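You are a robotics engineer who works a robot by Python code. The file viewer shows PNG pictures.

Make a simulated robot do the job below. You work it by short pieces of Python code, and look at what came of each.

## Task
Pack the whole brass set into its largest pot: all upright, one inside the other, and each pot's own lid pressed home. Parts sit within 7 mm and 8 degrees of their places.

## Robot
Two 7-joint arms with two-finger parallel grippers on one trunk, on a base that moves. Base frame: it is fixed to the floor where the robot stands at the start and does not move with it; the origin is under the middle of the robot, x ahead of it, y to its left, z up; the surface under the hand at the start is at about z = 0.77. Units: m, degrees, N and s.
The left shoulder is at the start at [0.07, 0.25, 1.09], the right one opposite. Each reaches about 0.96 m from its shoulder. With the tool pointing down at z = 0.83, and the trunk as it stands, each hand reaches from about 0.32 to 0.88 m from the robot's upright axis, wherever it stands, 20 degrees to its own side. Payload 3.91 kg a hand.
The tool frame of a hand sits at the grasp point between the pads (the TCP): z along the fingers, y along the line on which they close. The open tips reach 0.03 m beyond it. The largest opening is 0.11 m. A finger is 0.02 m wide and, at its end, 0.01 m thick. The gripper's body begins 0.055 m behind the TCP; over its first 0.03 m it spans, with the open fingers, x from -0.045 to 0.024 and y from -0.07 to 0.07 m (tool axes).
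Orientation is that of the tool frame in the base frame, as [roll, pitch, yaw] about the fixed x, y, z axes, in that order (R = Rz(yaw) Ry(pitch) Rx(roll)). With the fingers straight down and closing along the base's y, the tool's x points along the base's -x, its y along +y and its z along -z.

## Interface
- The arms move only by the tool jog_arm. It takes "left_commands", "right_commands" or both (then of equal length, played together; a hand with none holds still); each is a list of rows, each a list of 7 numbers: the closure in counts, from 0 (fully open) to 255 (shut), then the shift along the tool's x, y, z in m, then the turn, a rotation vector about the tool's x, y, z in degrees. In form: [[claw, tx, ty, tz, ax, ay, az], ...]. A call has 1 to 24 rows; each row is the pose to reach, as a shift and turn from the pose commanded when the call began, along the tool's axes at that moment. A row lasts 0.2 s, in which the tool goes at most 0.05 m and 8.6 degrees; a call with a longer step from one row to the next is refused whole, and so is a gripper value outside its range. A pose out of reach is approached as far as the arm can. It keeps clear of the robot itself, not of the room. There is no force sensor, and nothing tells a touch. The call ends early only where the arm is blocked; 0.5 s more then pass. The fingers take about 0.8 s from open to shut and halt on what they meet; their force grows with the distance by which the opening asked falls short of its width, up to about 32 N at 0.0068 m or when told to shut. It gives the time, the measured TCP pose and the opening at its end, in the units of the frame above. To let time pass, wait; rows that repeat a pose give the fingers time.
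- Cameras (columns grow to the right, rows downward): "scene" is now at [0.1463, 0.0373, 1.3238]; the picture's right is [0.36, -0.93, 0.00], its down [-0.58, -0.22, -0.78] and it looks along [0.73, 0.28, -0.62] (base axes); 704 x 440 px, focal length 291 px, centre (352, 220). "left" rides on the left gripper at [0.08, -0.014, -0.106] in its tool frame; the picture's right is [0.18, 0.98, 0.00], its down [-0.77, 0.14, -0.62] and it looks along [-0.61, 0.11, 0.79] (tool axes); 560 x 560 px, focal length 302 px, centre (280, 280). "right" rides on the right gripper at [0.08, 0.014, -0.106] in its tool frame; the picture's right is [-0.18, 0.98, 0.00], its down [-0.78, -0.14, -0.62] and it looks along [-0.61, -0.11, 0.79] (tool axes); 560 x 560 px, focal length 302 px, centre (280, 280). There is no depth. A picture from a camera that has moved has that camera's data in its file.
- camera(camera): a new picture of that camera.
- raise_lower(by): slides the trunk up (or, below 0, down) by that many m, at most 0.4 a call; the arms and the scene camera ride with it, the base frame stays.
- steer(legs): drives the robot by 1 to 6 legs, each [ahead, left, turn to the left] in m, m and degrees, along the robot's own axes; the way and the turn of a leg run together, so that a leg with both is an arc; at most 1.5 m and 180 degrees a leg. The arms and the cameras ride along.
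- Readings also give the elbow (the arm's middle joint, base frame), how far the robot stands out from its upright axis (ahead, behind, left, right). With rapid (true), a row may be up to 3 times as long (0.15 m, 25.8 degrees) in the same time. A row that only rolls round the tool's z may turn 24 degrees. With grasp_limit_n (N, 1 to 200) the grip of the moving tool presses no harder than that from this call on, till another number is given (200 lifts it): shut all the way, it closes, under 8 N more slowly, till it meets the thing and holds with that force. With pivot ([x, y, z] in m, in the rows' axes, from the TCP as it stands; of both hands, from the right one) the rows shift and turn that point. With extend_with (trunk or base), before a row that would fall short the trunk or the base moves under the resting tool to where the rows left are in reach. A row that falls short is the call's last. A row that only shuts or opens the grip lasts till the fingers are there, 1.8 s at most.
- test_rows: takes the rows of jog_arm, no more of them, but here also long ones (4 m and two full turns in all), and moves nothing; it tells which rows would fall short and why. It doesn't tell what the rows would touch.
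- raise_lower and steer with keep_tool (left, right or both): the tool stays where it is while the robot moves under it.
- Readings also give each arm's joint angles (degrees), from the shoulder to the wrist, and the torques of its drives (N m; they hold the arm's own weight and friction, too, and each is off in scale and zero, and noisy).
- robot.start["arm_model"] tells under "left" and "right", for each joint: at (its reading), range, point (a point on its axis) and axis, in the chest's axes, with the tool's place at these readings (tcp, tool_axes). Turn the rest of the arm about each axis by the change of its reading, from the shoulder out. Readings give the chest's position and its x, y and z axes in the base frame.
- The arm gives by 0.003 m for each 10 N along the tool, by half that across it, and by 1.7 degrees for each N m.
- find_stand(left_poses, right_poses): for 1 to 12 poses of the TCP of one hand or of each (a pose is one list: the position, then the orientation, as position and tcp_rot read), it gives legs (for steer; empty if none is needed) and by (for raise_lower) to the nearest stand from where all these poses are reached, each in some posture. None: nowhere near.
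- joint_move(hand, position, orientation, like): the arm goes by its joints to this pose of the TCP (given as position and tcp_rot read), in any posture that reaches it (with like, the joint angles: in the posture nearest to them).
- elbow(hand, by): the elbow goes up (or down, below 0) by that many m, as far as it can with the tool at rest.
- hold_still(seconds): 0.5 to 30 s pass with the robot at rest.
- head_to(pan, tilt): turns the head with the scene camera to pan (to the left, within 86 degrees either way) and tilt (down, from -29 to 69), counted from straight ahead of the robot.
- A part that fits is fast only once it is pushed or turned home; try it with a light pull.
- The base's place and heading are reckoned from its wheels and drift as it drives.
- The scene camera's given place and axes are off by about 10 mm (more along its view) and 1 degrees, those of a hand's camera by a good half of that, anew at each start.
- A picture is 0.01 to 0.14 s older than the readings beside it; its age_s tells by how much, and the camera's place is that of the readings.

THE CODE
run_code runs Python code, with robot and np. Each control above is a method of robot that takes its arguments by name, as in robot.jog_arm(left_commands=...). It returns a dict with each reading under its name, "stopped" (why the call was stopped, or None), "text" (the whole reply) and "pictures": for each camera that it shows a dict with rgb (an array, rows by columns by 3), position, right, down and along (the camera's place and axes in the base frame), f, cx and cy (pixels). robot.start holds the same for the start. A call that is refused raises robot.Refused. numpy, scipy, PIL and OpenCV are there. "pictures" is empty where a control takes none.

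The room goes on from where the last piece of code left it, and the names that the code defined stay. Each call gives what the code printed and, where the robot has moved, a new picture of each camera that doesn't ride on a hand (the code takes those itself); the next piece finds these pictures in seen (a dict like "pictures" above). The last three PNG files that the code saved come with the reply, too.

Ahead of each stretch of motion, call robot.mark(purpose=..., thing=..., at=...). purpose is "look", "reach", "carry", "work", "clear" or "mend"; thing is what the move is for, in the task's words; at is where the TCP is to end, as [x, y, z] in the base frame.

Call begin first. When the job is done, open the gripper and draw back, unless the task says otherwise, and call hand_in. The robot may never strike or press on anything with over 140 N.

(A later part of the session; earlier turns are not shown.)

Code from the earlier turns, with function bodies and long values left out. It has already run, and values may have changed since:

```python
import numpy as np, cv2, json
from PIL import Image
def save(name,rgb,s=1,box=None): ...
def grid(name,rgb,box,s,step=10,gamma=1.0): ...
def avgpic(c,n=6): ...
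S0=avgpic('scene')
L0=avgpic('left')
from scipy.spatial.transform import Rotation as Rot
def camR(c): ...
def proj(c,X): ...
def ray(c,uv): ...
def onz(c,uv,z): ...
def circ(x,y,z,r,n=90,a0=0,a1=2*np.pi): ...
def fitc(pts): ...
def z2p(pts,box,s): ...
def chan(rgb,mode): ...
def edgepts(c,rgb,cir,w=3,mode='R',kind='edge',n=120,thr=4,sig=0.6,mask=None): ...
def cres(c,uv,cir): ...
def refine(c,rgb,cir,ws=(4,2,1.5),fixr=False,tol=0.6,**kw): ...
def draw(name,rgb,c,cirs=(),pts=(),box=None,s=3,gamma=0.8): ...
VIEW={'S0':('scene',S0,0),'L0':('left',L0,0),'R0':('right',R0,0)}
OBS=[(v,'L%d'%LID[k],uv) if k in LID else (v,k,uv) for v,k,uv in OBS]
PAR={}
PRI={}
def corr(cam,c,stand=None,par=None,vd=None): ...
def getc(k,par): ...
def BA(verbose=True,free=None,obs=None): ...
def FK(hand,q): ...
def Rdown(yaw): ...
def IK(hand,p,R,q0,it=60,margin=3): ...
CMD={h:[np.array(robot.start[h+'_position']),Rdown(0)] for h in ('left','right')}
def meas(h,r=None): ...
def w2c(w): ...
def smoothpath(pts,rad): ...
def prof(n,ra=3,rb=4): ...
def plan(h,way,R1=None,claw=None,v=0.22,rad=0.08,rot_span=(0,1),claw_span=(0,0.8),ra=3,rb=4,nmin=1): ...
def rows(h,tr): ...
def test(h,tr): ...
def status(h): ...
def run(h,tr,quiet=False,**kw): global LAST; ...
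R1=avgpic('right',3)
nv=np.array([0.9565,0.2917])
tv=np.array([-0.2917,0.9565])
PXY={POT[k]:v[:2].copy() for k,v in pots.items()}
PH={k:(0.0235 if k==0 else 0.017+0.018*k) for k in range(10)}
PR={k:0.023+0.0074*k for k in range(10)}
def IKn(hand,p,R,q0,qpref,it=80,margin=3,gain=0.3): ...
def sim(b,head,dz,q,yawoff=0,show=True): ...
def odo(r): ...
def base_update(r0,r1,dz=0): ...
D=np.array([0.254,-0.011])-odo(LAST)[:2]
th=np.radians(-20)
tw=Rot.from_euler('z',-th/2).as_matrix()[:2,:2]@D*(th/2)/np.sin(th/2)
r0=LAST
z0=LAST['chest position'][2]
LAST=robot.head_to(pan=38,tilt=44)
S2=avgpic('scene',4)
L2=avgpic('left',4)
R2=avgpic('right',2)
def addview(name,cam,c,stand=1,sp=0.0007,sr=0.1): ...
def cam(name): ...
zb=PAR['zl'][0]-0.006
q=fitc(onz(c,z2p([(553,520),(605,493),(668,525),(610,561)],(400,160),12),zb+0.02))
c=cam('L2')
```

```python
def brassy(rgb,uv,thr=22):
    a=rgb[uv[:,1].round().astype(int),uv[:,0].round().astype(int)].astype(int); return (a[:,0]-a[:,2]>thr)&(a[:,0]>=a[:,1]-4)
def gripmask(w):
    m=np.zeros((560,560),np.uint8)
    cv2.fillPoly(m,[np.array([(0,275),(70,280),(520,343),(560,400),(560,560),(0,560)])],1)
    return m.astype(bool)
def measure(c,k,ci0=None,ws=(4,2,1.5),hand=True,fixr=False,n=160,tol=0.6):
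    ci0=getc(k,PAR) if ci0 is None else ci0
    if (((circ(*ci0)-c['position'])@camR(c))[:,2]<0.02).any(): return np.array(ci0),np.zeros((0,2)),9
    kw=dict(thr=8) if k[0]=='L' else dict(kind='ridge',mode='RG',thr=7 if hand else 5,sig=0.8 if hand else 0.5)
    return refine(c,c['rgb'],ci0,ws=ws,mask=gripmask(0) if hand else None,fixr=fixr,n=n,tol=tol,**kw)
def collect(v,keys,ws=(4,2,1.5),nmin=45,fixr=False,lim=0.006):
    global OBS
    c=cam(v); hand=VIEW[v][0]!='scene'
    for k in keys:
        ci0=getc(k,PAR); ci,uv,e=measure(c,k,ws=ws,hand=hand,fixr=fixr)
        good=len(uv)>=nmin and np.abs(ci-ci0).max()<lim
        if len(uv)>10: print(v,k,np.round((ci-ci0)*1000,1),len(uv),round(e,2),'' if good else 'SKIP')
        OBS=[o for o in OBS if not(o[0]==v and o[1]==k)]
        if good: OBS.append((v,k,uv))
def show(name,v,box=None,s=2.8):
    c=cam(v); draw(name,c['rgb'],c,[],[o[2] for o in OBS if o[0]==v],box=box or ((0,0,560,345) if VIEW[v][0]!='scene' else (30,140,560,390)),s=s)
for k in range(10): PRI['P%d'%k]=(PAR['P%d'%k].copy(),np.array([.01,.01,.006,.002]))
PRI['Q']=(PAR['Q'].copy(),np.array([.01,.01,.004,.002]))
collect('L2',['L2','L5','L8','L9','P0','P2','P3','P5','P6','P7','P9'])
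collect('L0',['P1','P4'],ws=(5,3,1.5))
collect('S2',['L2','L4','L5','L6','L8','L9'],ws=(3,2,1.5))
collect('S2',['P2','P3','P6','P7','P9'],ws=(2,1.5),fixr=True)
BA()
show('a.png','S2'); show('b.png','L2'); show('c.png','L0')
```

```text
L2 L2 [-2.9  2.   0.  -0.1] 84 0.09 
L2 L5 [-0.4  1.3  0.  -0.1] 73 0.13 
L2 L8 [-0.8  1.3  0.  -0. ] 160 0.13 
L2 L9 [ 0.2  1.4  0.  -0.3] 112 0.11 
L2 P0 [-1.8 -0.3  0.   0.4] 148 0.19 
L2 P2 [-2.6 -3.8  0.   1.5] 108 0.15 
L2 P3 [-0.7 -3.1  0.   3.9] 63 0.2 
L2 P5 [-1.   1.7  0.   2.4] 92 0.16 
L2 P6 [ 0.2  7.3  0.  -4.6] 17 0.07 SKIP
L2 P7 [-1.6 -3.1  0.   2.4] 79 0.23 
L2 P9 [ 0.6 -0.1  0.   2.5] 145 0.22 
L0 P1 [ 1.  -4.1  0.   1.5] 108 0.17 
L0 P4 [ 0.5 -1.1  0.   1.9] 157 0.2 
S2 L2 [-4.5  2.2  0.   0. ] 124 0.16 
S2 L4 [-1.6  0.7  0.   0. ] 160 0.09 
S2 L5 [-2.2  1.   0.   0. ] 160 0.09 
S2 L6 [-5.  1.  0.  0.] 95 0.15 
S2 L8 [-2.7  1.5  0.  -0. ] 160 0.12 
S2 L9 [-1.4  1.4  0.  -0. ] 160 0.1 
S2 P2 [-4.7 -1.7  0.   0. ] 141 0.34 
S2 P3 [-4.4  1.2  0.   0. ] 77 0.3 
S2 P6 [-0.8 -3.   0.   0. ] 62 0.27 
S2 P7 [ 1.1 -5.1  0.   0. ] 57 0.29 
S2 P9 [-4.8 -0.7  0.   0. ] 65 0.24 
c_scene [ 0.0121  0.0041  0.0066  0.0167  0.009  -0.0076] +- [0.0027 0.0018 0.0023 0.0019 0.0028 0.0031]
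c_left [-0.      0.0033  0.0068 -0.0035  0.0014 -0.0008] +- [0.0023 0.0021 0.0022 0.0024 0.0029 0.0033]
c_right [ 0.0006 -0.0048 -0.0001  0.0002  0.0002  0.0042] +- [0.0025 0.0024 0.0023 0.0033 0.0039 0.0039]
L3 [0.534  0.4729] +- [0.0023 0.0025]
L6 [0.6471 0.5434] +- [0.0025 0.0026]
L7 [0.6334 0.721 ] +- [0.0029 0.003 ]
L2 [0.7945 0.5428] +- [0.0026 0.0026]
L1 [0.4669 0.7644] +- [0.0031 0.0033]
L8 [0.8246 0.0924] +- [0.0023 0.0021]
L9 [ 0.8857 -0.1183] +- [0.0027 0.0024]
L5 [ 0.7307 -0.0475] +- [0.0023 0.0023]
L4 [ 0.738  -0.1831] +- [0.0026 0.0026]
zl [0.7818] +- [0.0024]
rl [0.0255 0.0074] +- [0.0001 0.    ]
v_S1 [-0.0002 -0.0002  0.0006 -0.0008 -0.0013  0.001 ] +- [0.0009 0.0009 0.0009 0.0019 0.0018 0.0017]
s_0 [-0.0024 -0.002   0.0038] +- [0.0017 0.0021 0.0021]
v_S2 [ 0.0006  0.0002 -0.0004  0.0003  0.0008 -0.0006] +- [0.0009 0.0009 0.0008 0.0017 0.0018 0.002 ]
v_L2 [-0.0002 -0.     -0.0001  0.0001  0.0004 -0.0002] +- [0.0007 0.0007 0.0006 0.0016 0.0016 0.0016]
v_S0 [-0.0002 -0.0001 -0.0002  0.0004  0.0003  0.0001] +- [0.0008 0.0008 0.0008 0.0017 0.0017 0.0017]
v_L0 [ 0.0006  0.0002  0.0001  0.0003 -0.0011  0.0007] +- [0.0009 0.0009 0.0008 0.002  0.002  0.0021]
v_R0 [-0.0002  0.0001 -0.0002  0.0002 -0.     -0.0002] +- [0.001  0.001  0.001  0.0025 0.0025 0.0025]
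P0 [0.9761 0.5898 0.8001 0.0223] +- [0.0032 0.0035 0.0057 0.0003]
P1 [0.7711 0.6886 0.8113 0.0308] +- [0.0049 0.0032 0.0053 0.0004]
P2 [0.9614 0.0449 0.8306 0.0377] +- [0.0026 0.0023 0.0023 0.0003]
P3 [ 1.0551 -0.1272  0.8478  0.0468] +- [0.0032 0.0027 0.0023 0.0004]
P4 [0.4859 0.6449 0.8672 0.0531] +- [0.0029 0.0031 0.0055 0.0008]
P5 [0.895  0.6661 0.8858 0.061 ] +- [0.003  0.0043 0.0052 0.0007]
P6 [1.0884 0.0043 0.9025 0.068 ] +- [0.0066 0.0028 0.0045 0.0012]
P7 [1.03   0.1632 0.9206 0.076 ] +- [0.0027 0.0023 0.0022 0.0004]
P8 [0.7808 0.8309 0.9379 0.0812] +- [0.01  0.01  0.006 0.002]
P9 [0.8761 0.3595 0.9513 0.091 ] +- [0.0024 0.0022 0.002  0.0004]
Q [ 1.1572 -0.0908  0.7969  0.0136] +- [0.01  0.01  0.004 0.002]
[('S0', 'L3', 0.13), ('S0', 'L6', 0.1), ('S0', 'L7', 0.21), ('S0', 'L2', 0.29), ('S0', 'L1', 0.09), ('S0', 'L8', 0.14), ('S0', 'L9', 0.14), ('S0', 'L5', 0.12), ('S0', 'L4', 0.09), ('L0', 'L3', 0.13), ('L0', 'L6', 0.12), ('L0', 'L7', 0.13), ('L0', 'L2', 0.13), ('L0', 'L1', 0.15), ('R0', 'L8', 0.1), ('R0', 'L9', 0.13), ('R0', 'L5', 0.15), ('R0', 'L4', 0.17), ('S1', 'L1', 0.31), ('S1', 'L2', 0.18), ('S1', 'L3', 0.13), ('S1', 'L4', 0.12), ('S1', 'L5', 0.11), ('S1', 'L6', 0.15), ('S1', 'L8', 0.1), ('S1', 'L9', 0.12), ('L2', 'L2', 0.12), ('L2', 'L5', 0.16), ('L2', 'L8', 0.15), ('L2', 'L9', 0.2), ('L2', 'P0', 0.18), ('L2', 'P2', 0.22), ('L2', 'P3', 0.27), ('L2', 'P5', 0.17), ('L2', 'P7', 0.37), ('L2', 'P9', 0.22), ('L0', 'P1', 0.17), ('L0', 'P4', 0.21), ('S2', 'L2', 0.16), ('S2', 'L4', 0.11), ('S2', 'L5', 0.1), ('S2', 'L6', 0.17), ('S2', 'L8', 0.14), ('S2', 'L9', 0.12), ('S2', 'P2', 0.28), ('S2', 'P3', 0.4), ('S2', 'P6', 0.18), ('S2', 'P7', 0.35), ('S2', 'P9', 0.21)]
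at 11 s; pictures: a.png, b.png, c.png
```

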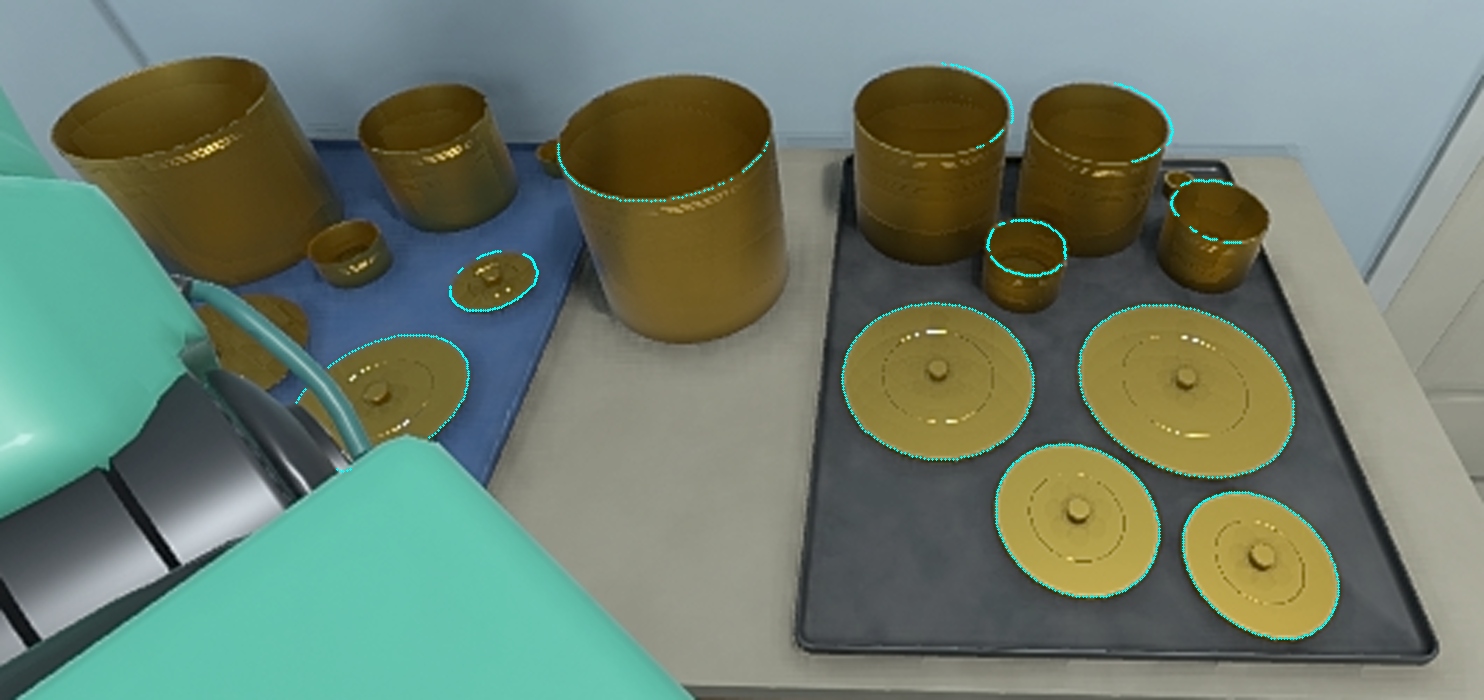

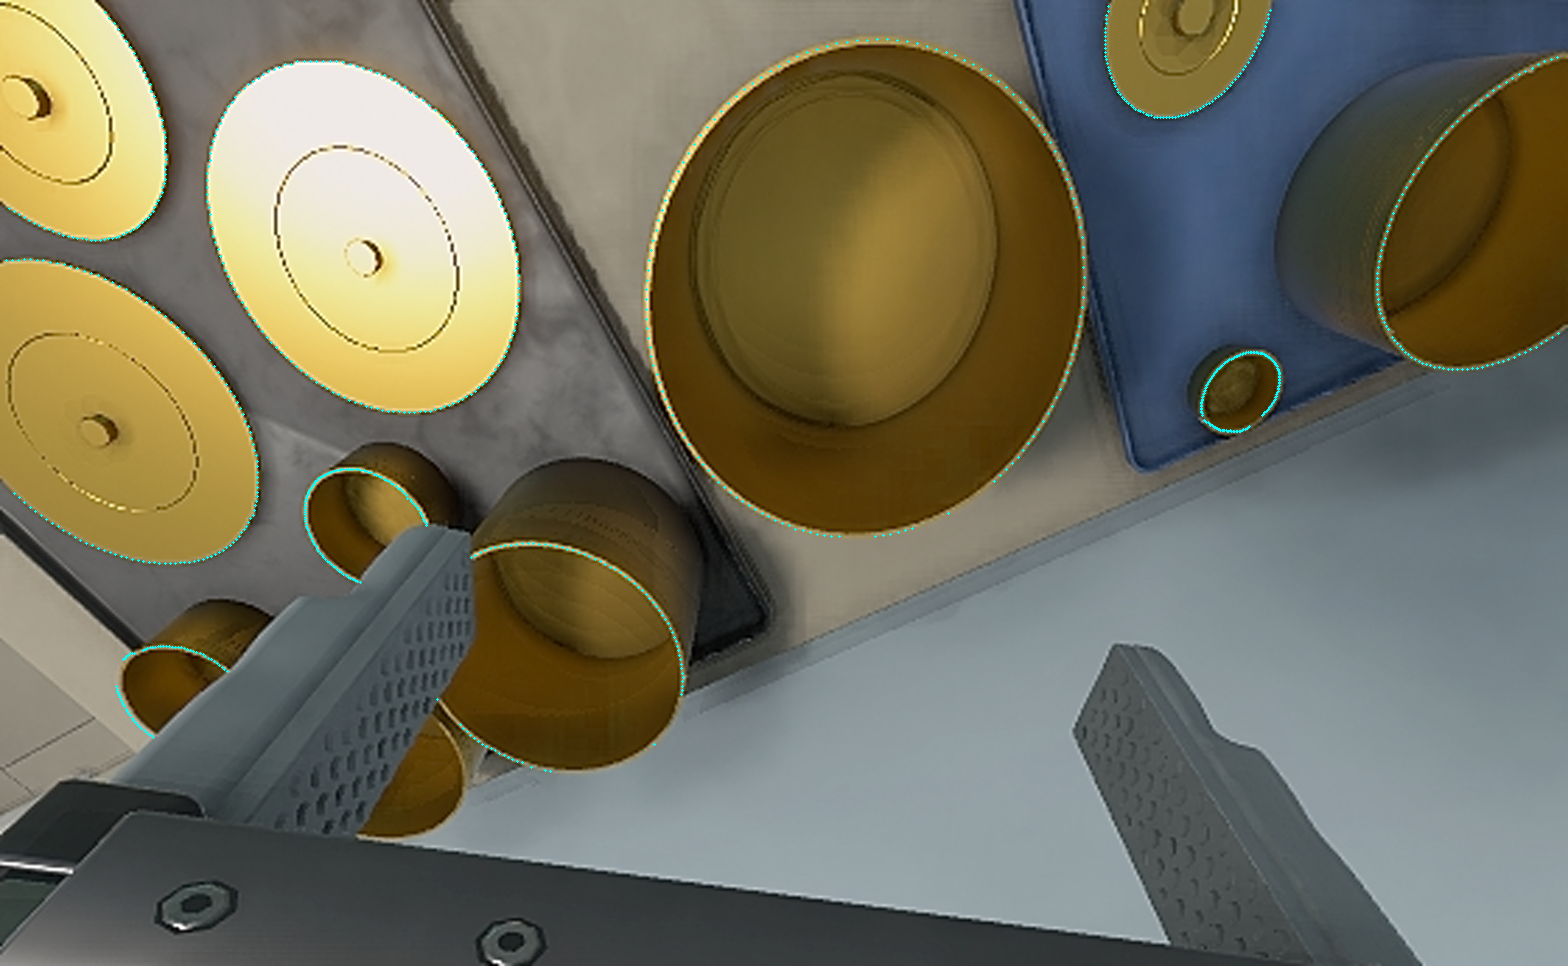

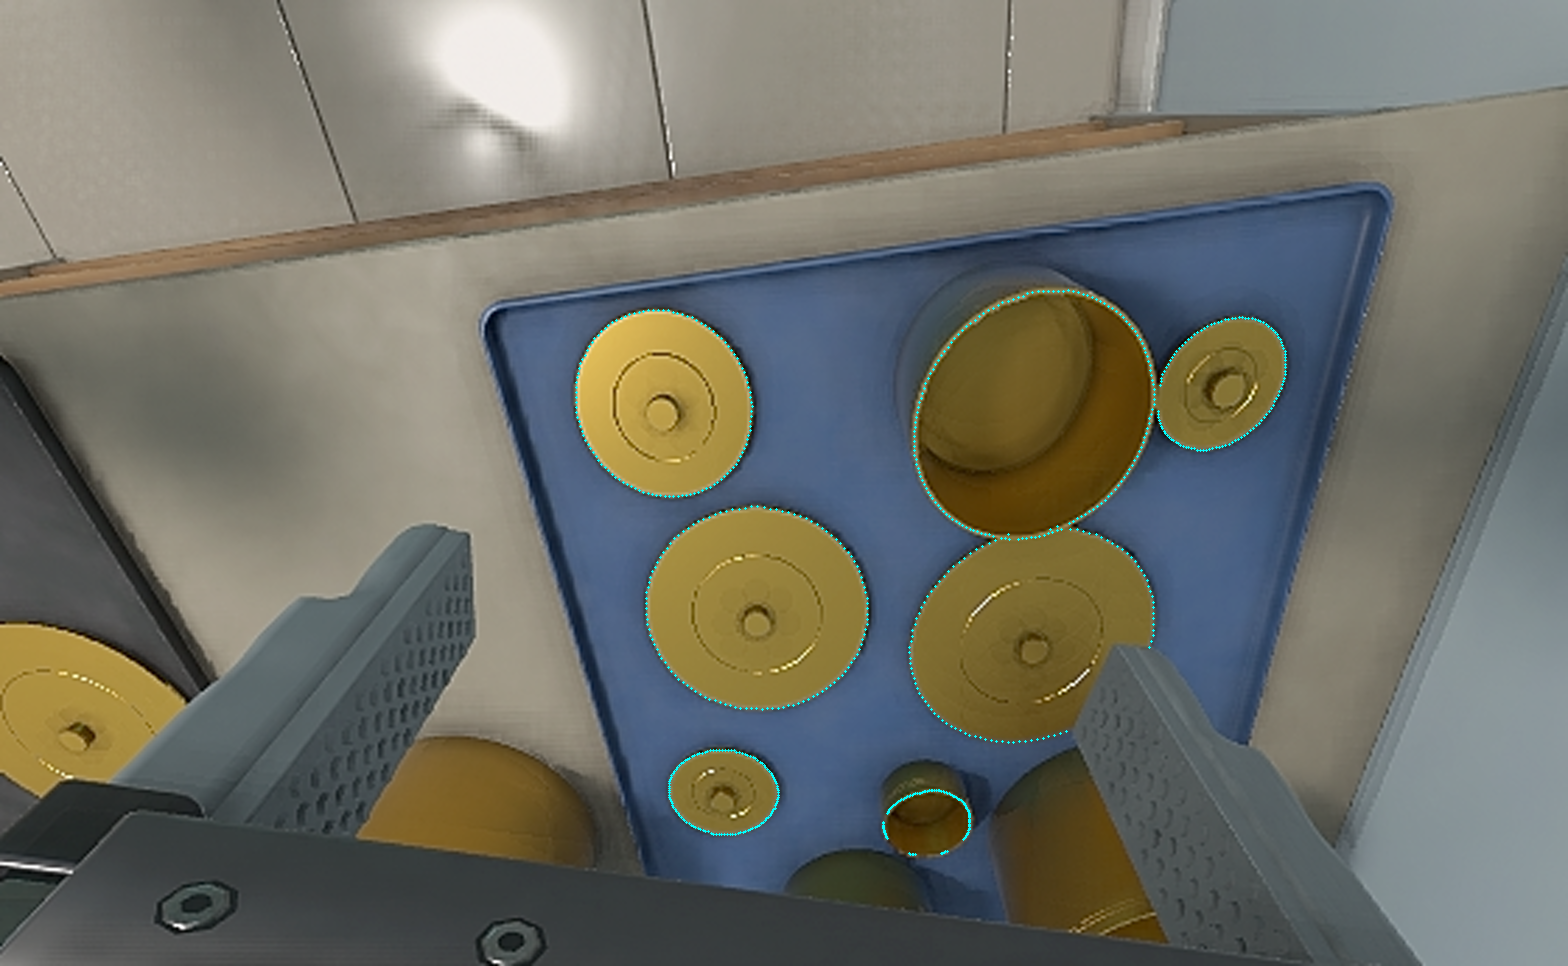

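```python
OBS=[o for o in OBS if not(o[0]=='S2' and o[1] in('P3','P6','P7'))]
def toolpose(h,r):
    p,R=meas(h,r); return p,R
def boxedges(lo,hi):
    import itertools
    cs=np.array(list(itertools.product(*zip(lo,hi)))); return [(a,b) for i,a in enumerate(cs) for b in cs[i+1:] if (a!=b).sum()==1]
def drawtool(name,rgb,c,p,R,boxes,box,s):
    im=draw(None,rgb,c,box=box,s=s)
    for (lo,hi),col in boxes:
        for a,b in boxedges(lo,hi):
            u=(proj(c,np.array([p+R@a,p+R@b]))-[box[0],box[1]]+0.5)*s
            cv2.line(im,tuple(int(x) for x in u[0]),tuple(int(x) for x in u[1]),col,1)
    Image.fromarray(im).save(name)
bx=[(((-0.01,0.055,-0.055),(0.01,0.065,0.03)),(255,0,0)),(((-0.01,-0.065,-0.055),(0.01,-0.055,0.03)),(255,0,0)),(((-0.045,-0.07,-0.085),(0.024,0.07,-0.055)),(255,255,0))]
c0=corr('scene',S0)
drawtool('a.png',S0['rgb'],c0,*meas('right',robot.start),bx,(370,0,540,220),6)
drawtool('b.png',S0['rgb'],c0,*meas('left',robot.start),bx,(0,0,200,150),6)
c=cam('L2')
grid('c.png',L2['rgb'],(240,100,560,270),5,gamma=0.7)
```

```text
at 11 s; pictures: a.png, b.png, c.png
```

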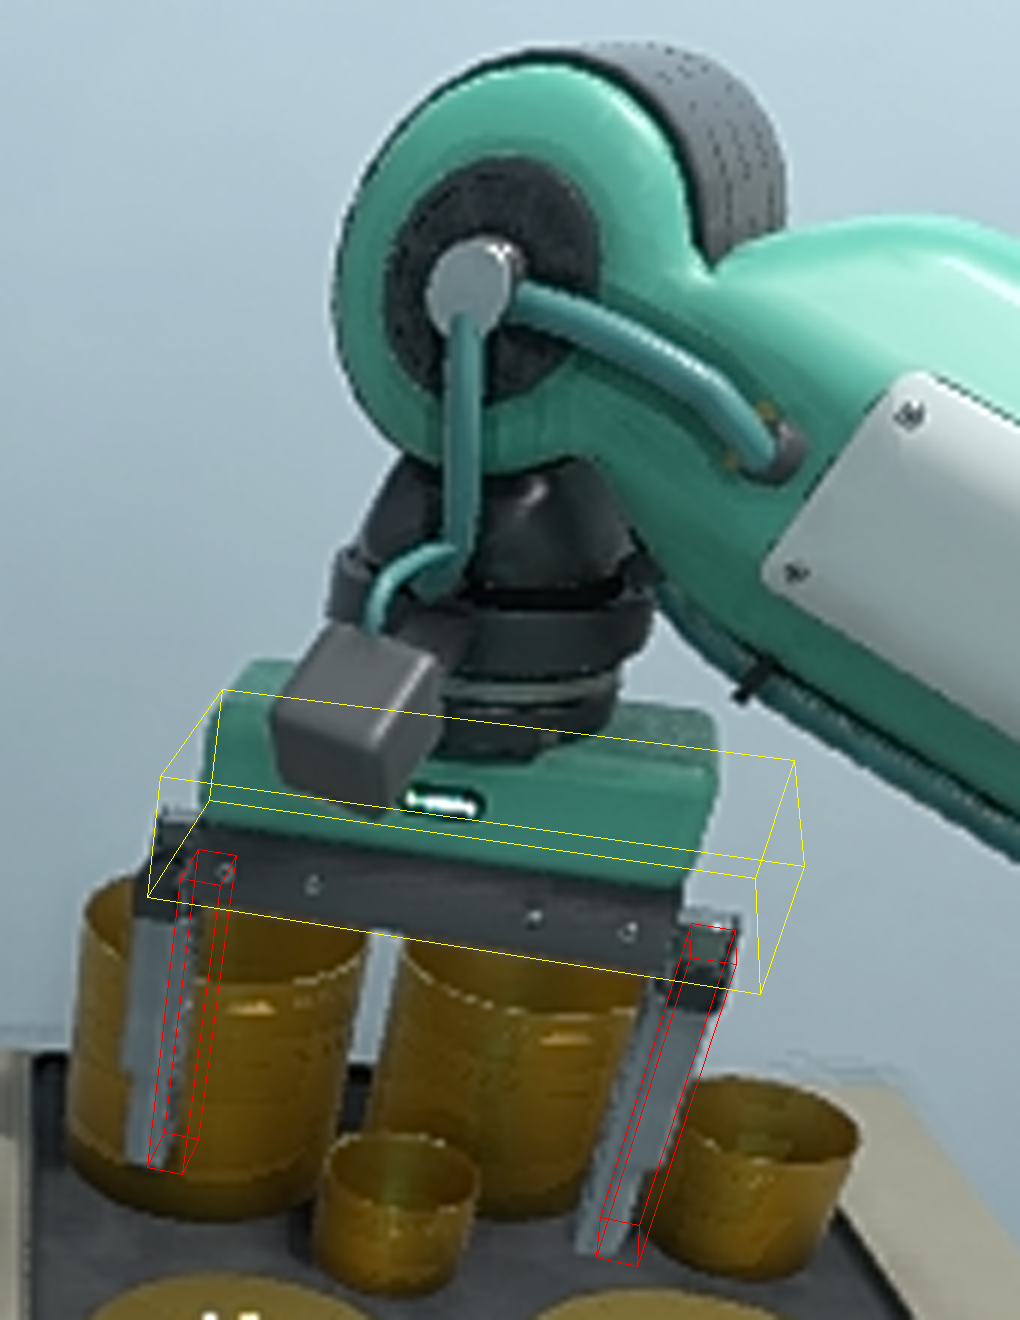

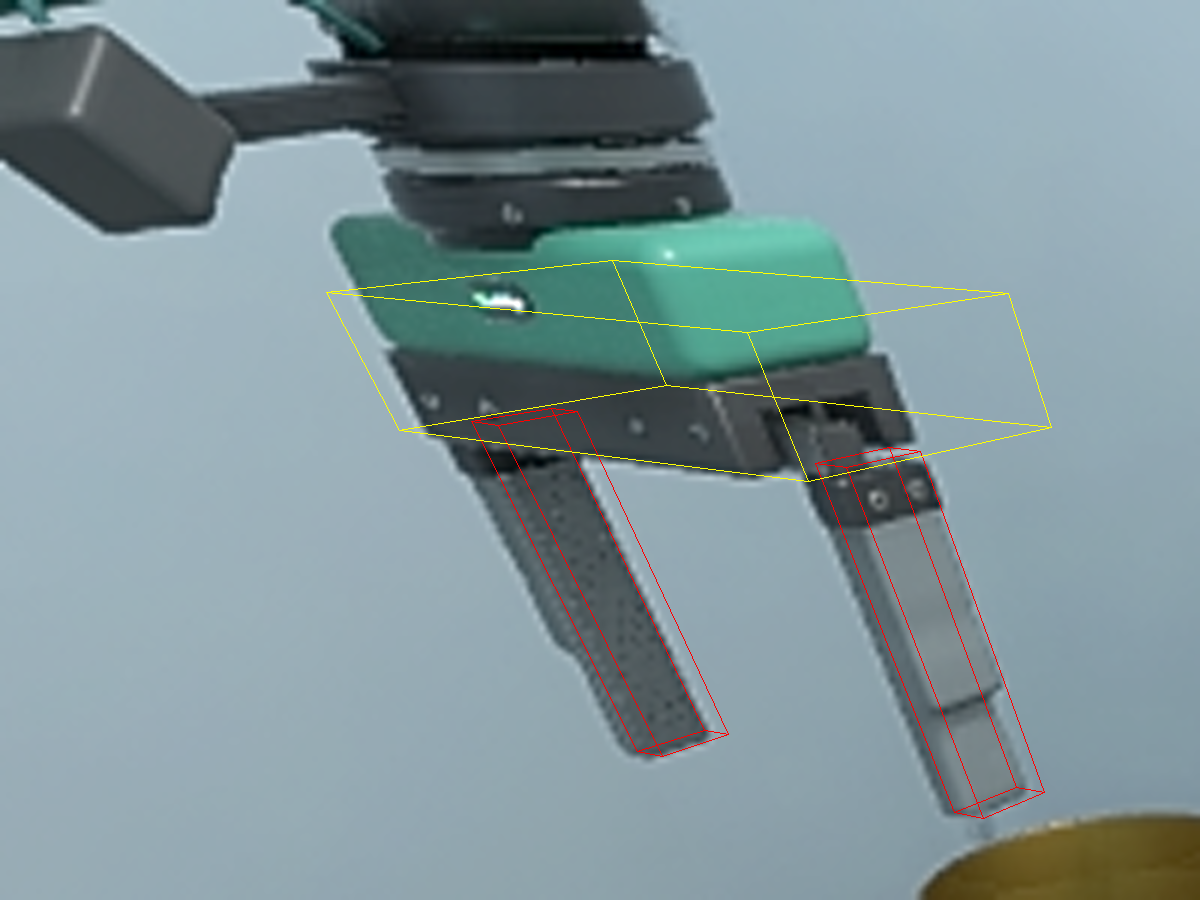

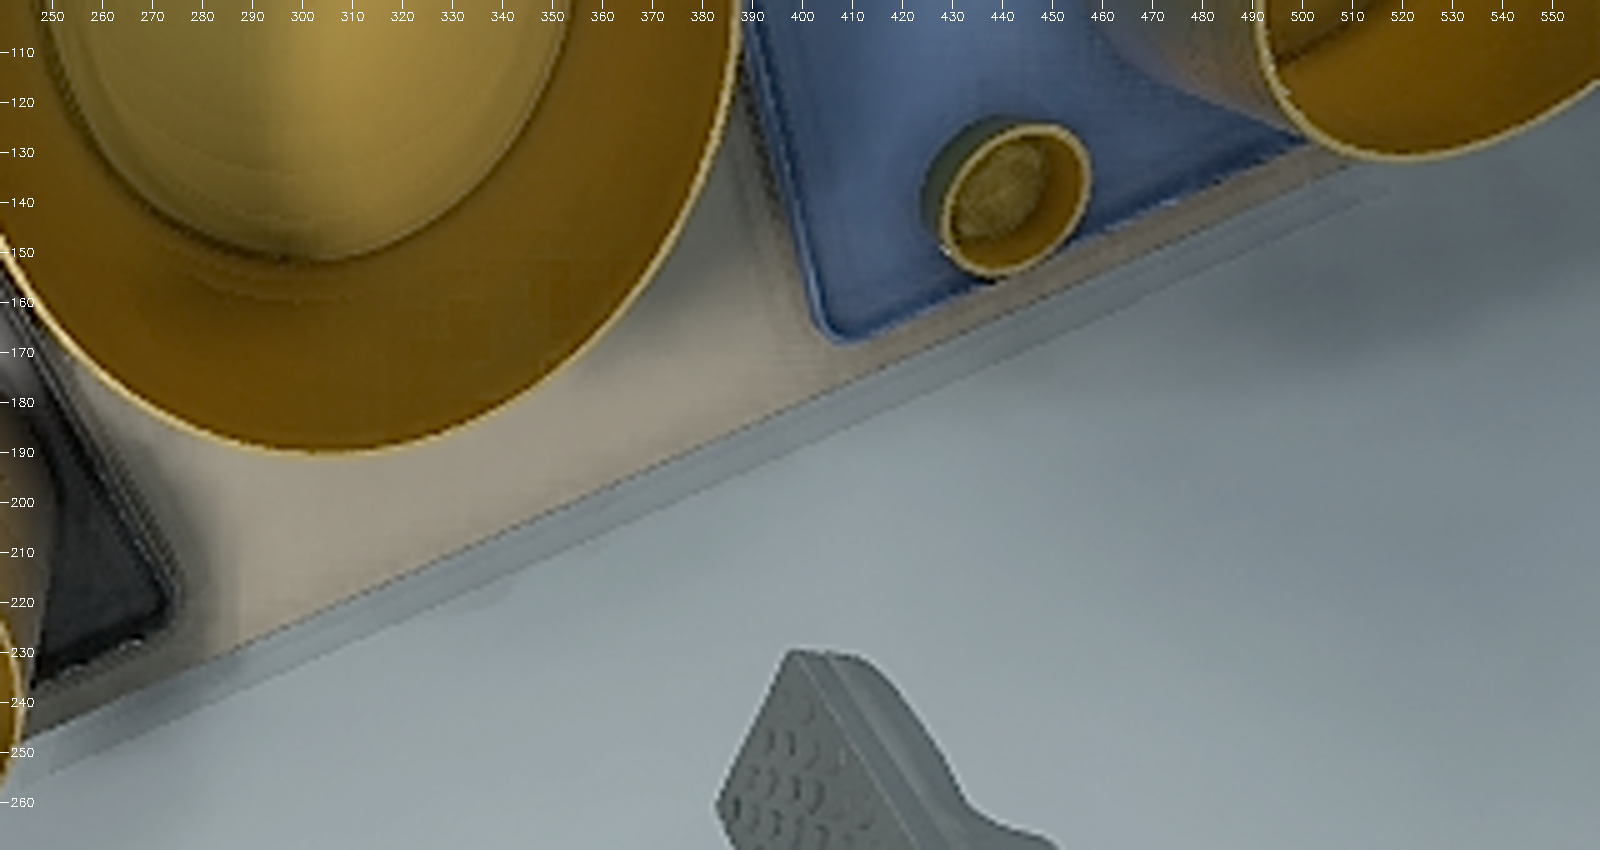

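```python
c=cam('L2')
a=onz(c,z2p([(30,740),(400,577),(800,400),(1350,168)],(240,100),5),0.772); print('table back edge v',a[:,:2]@nv,'u',a[:,:2]@tv)
c=corr('right',R1,0)
a=onz(c,z2p([(845,822),(945,792),(780,852),(690,880)],(0,0),2.5),0); print('baseboard foot v',a[:,:2]@nv,'u',a[:,:2]@tv)
c=cam('S2')
a=onz(c,[(545,311),(590,312),(640,315),(660,316),(700,317)],0); print('door foot v',a[:,:2]@nv,'u',a[:,:2]@tv)
a=onz(c,[(320,193),(480,195)],0.772); print('table back edge v',a[:,:2]@nv,'u',a[:,:2]@tv)
a=onz(c,[(290,386),(595,393)],0.772); print('table front edge v',a[:,:2]@nv,'u',a[:,:2]@tv)
for k in PAR:
    if k[0] in 'PQL': print(k,np.round([PAR[k][:2]@nv,PAR[k][:2]@tv],3),end='; ')
grid('a.png',L2['rgb'],(20,175,200,345),7,gamma=0.7)
grid('b.png',L2['rgb'],(370,220,540,390),7,gamma=0.7)
grid('c.png',S2['rgb'],(195,0,305,90),12,gamma=0.7)
```

```text
table back edge v [1.1576011  1.15672113 1.15559578 1.15835524] u [-0.14031377  0.03825796  0.20433393  0.39660393]
baseboard foot v [1.16870346 1.17856891 1.19147608 1.18533874] u [-0.81389128 -0.6134211  -0.9647549  -1.17138609]
door foot v [1.1794586  1.17997246 1.16966044 1.16671385 1.16654417] u [-1.13194234 -1.36599992 -1.61791127 -1.71863491 -1.92369004]
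table back edge v [1.15047159 1.1578397 ] u [-0.00627076 -0.54688856]
table front edge v [0.55842574 0.56029062] u [-0.00863423 -0.58316904]
L3 [0.649 0.297]; L6 [0.777 0.331]; L7 [0.816 0.505]; L2 [0.918 0.287]; L1 [0.67  0.595]; L8 [ 0.816 -0.152]; L9 [ 0.813 -0.372]; L5 [ 0.685 -0.259]; L4 [ 0.652 -0.39 ]; P0 [1.106 0.279]; P1 [0.938 0.434]; P2 [ 0.933 -0.238]; P3 [ 0.972 -0.429]; P4 [0.653 0.475]; P5 [1.05  0.376]; P6 [ 1.042 -0.313]; P7 [ 1.033 -0.144]; P8 [0.989 0.567]; P9 [0.943 0.088]; Q [ 1.08  -0.424];
at 11 s; pictures: a.png, b.png, c.png
```

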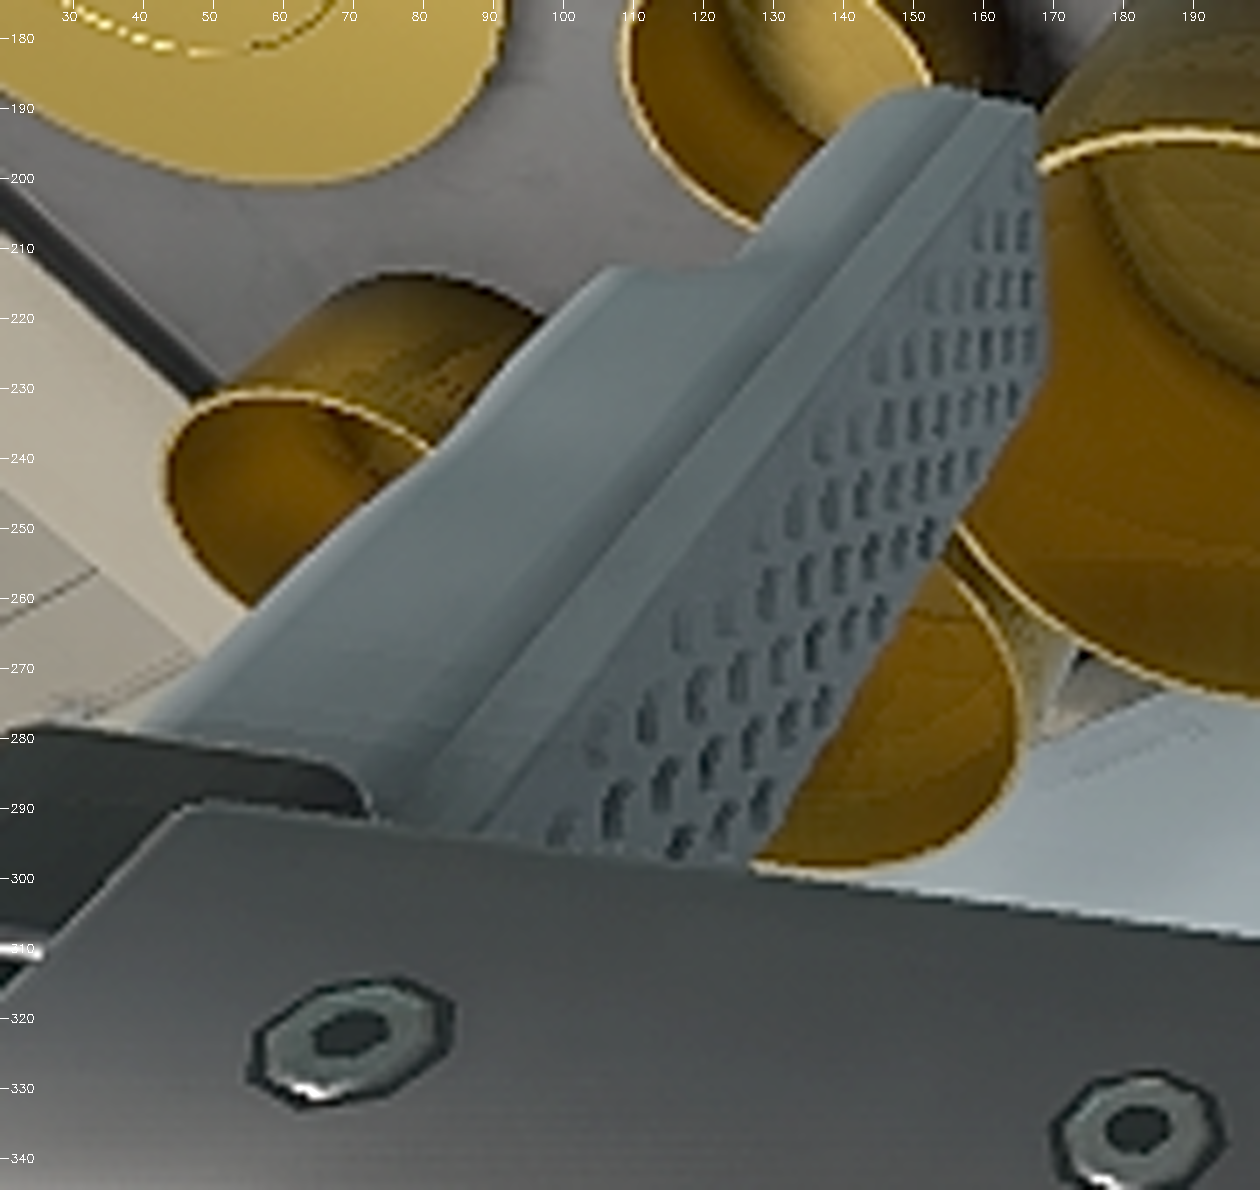

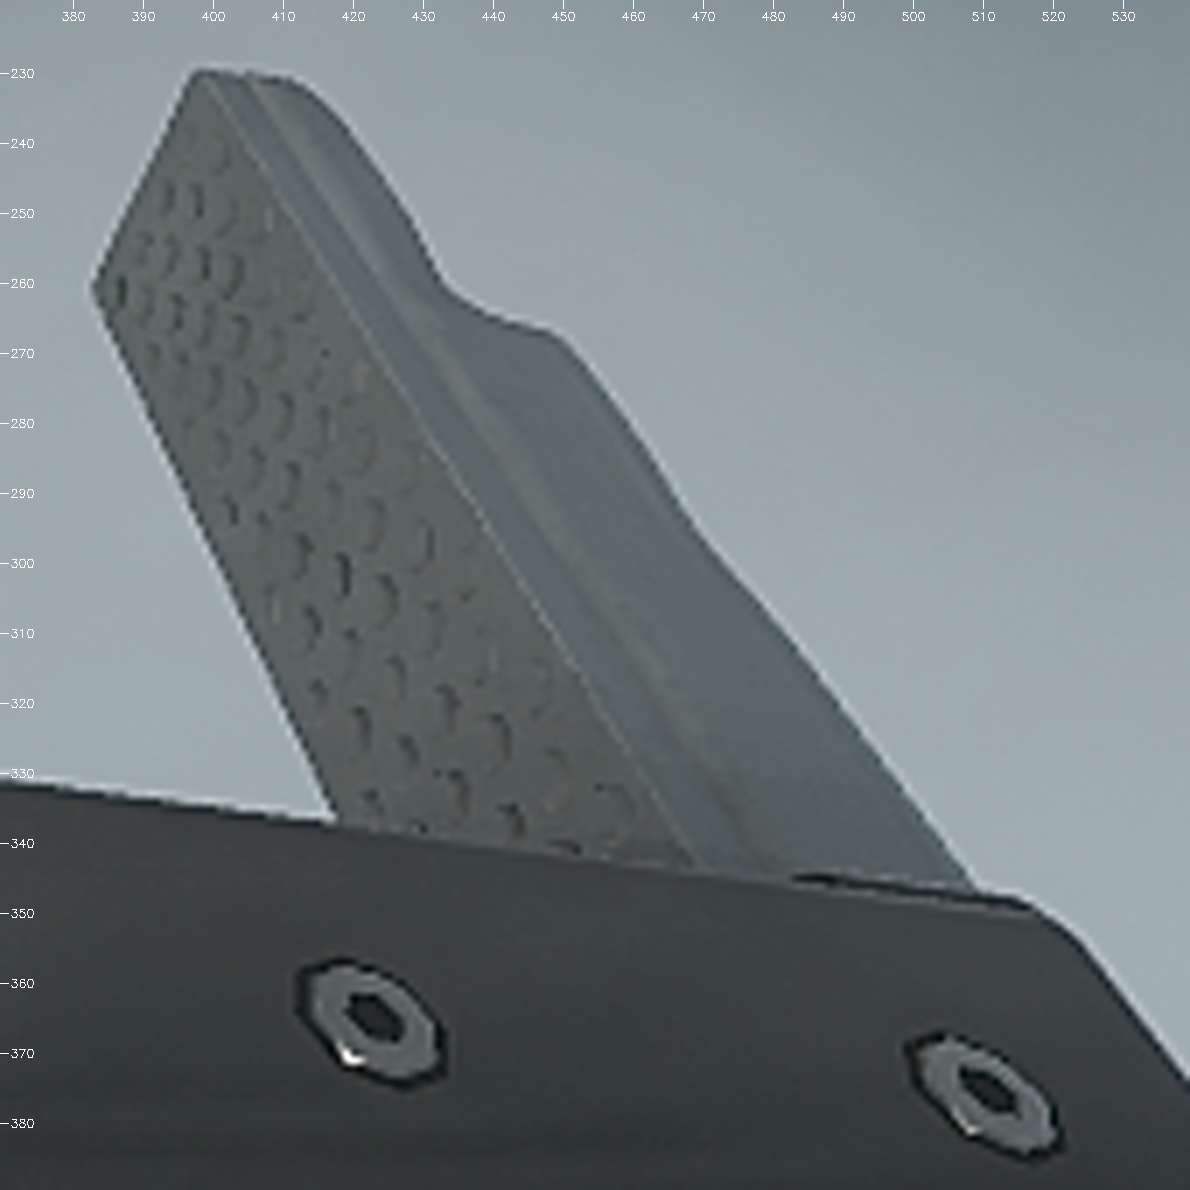

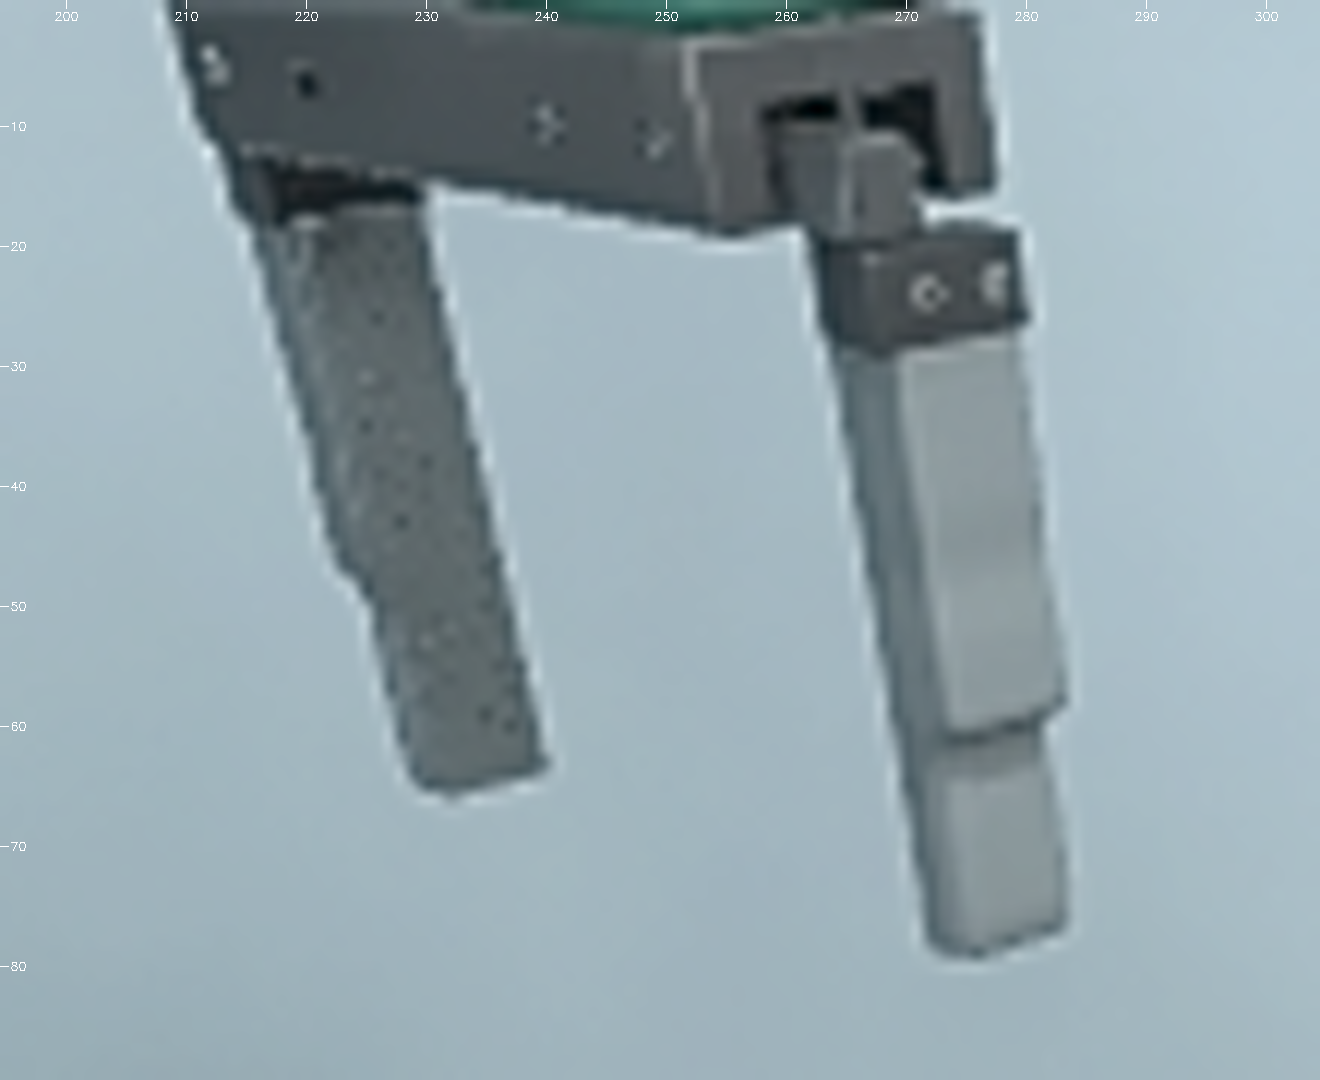

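```python
def intool(c,r,h='left'):
    p,R=meas(h,r); Rc=R.T@camR(c); o=dict(c); o.update(position=R.T@(c['position']-p),right=Rc[:,0],down=Rc[:,1],along=Rc[:,2]); return o
T0=intool(L0,robot.start); T2=intool(L2,LAST)
for T in (T0,T2): print({k:np.round(T[k],4) for k in ('position','right','down','along')})
TC={k:(T0[k]+T2[k])/2 for k in ('position','right','down','along')}; TC.update(f=L0['f'],cx=280.,cy=280.)
PAR['fing']=np.array([0.0095,0.03,0.022,-0.062,0.027,0.046]); PRI['fing']=(PAR['fing'].copy(),np.array([.0007,.0005,.002,.003,.005,.005]))
def fingres(par):
    c=corr('left',TC,par=par); a,zt,xs,zs,y1,y2=par['fing']; w=0.055
    X=np.array([(a,-w,zt),(-a,-w,zt),(a,w,zt),(-a,w,zt),(xs,-y2,zs),(xs,-y1,zs),(xs,y1,zs),(xs,y2,zs)])
    U=np.array([(167.1,189.9),(169.8,227.6),(397.9,229.2),(382.4,260.6),(69.4,322.2),(181.9,335.9),(423.4,365.2),(510.2,374.9)])
    r=list((proj(c,X)-U).ravel())
    for x,y,u in [(a,-w,(86.6,293.4)),(-a,-w,(129.2,297.4)),(a,w,(468.8,343.2)),(-a,w,(417.6,336.9))]:
        q=proj(c,np.array([(x,y,0.03),(x,y,-0.04)])); d=q[1]-q[0]; d/=np.linalg.norm(d); e=np.array(u)-q[0]; r.append(d[0]*e[1]-d[1]*e[0])
    return np.array(r)/0.4
EXTRA=[fingres]
def BA(verbose=True,free=None,obs=None,only=None):
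    obs=obs or OBS
    keys=[k for k in PAR if free is None or k in free]; n=np.cumsum([0]+[len(PAR[k]) for k in keys])
    x=np.concatenate([PAR[k] for k in keys]); idx={k:np.arange(n[i],n[i+1]) for i,k in enumerate(keys)}
    blocks=[]
    for v,k,uv in obs:
        u=uv[::max(1,len(uv)//24)]
        dep=['c_'+VIEW[v][0],'s_%d'%VIEW[v][2],'v_'+v,k]+(['zl','rl'] if k[0]=='L' else [])
        blocks.append(((lambda par,v=v,k=k,u=u: cres(corr(*VIEW[v],par=par,vd=par.get('v_'+v)),u,getc(k,par))/0.5),dep))
    blocks+=[(f,getattr(f,'dep',['c_left','fing'])) for f in EXTRA]
    blocks+=[((lambda par,k=k: (par[k]-PRI[k][0])/PRI[k][1]),[k]) for k in PRI]
    for it in range(4):
        H=np.eye(len(x))*1e-3; g=np.zeros(len(x))
        for f,dep in blocks:
            dep=[d for d in dep if d in idx]
            if not dep: continue
            r0=f(PAR); J=[]
            for d in dep:
                for j in range(len(PAR[d])):
                    p=dict(PAR); p[d]=PAR[d].copy(); p[d][j]+=1e-5; J.append((f(p)-r0)/1e-5)
            J=np.array(J).T; ii=np.concatenate([idx[d] for d in dep]); H[np.ix_(ii,ii)]+=J.T@J; g[ii]+=J.T@r0
        dx=-np.linalg.solve(H,g); x=x+dx
        for k in keys: PAR[k]=x[idx[k]].copy()
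        if np.abs(dx).max()<3e-5: break
    sd=np.sqrt(np.diag(np.linalg.inv(H)))
    if verbose:
        for k in keys:
            if (only is None and not k.startswith('v_')) or (only is not None and k in only): print(k,np.round(PAR[k],4),'+-',np.round(sd[idx[k]]*1000,1))
        print('bad fits',[(o[0],o[1],round(float(np.sqrt((b[0](PAR)**2).mean()))*0.5,2)) for o,b in zip(obs,blocks) if np.sqrt((b[0](PAR)**2).mean())*0.5>0.33])
print(np.round(fingres(PAR)*0.4,1))
BA()
print(np.round(fingres(PAR)*0.4,1))
```

```text
{'position': array([ 0.0817, -0.0137, -0.1052]), 'right': array([0.1801, 0.9836, 0.0032]), 'down': array([-0.7729,  0.1435, -0.6181]), 'along': array([-0.6085,  0.1089,  0.7861])}
{'position': array([ 0.0789, -0.0143, -0.1044]), 'right': array([0.1796, 0.9837, 0.0027]), 'down': array([-0.7747,  0.1432, -0.6159]), 'along': array([-0.6063,  0.1085,  0.7878])}
[ -3.4   5.9  -4.1   4.4  -6.8   5.3  -5.7   4.5  -5.   11.4 -17.4   9.3
  -8.8   9.2 -17.9   8.6   2.8  -2.4 -13.4  -9.3]
c_scene [ 0.0139  0.0045  0.0059  0.017   0.0117 -0.0046] +- [1.8 1.6 1.5 1.9 2.1 2.1]
c_left [-0.0018  0.0057  0.0086 -0.0022 -0.0031  0.0011] +- [0.2 0.4 0.4 1.7 1.7 0.9]
c_right [-0.0022 -0.0039  0.0003 -0.0001 -0.0023  0.007 ] +- [2.1 1.8 1.6 3.3 3.5 3.2]
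L3 [0.536  0.4704] +- [1.3 1.2]
L6 [0.6494 0.5405] +- [1.2 1.3]
L7 [0.6364 0.7183] +- [1.4 1.7]
L2 [0.7969 0.5392] +- [1.2 1.2]
L1 [0.47   0.7624] +- [1.7 2. ]
L8 [0.8253 0.0884] +- [1.3 1.3]
L9 [ 0.8856 -0.1229] +- [1.6 1.9]
L5 [ 0.7306 -0.0513] +- [1.3 1.7]
L4 [ 0.7374 -0.1871] +- [1.5 2.1]
zl [0.7816] +- [2.]
rl [0.0255 0.0075] +- [0.1 0. ]
s_0 [-0.0029 -0.0014  0.0036] +- [1.7 1.7 2.1]
P0 [0.9785 0.5853 0.7996 0.0223] +- [2.2 2.8 5.7 0.3]
P1 [0.7737 0.685  0.8115 0.0307] +- [4.5 2.3 5.2 0.4]
P2 [0.9623 0.0404 0.8301 0.0378] +- [1.5 1.4 1.9 0.2]
P3 [ 1.0547 -0.1288  0.851   0.0473] +- [2.9 4.8 5.  0.6]
P4 [0.4886 0.6429 0.8672 0.0531] +- [2.1 2.2 5.5 0.7]
P5 [0.898  0.6622 0.8849 0.0608] +- [1.5 3.8 5.2 0.7]
P6 [1.0911 0.0049 0.9019 0.0664] +- [10. 10.  6.  2.]
P7 [1.0298 0.1605 0.9222 0.0752] +- [2.8 2.3 5.  0.9]
P8 [0.7808 0.8309 0.9379 0.0812] +- [10. 10.  6.  2.]
P9 [0.8781 0.3561 0.9508 0.091 ] +- [1.  0.8 1.5 0.4]
Q [ 1.1572 -0.0908  0.7969  0.0136] +- [10. 10.  4.  2.]
fing [ 0.0098  0.03    0.0232 -0.0626  0.0249  0.0453] +- [0.1 0.5 0.4 0.6 0.2 0.4]
bad fits []
[ 0.5 -0.2 -0.3  0.2 -0.1 -0.5  0.   0.6  0.3  0.1 -0.3 -0.1 -0.4 -0.4
  0.4  0.4  0.9 -1.3  0.3 -0.3]
at 11 s; pictures: none, as the robot has not moved
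```

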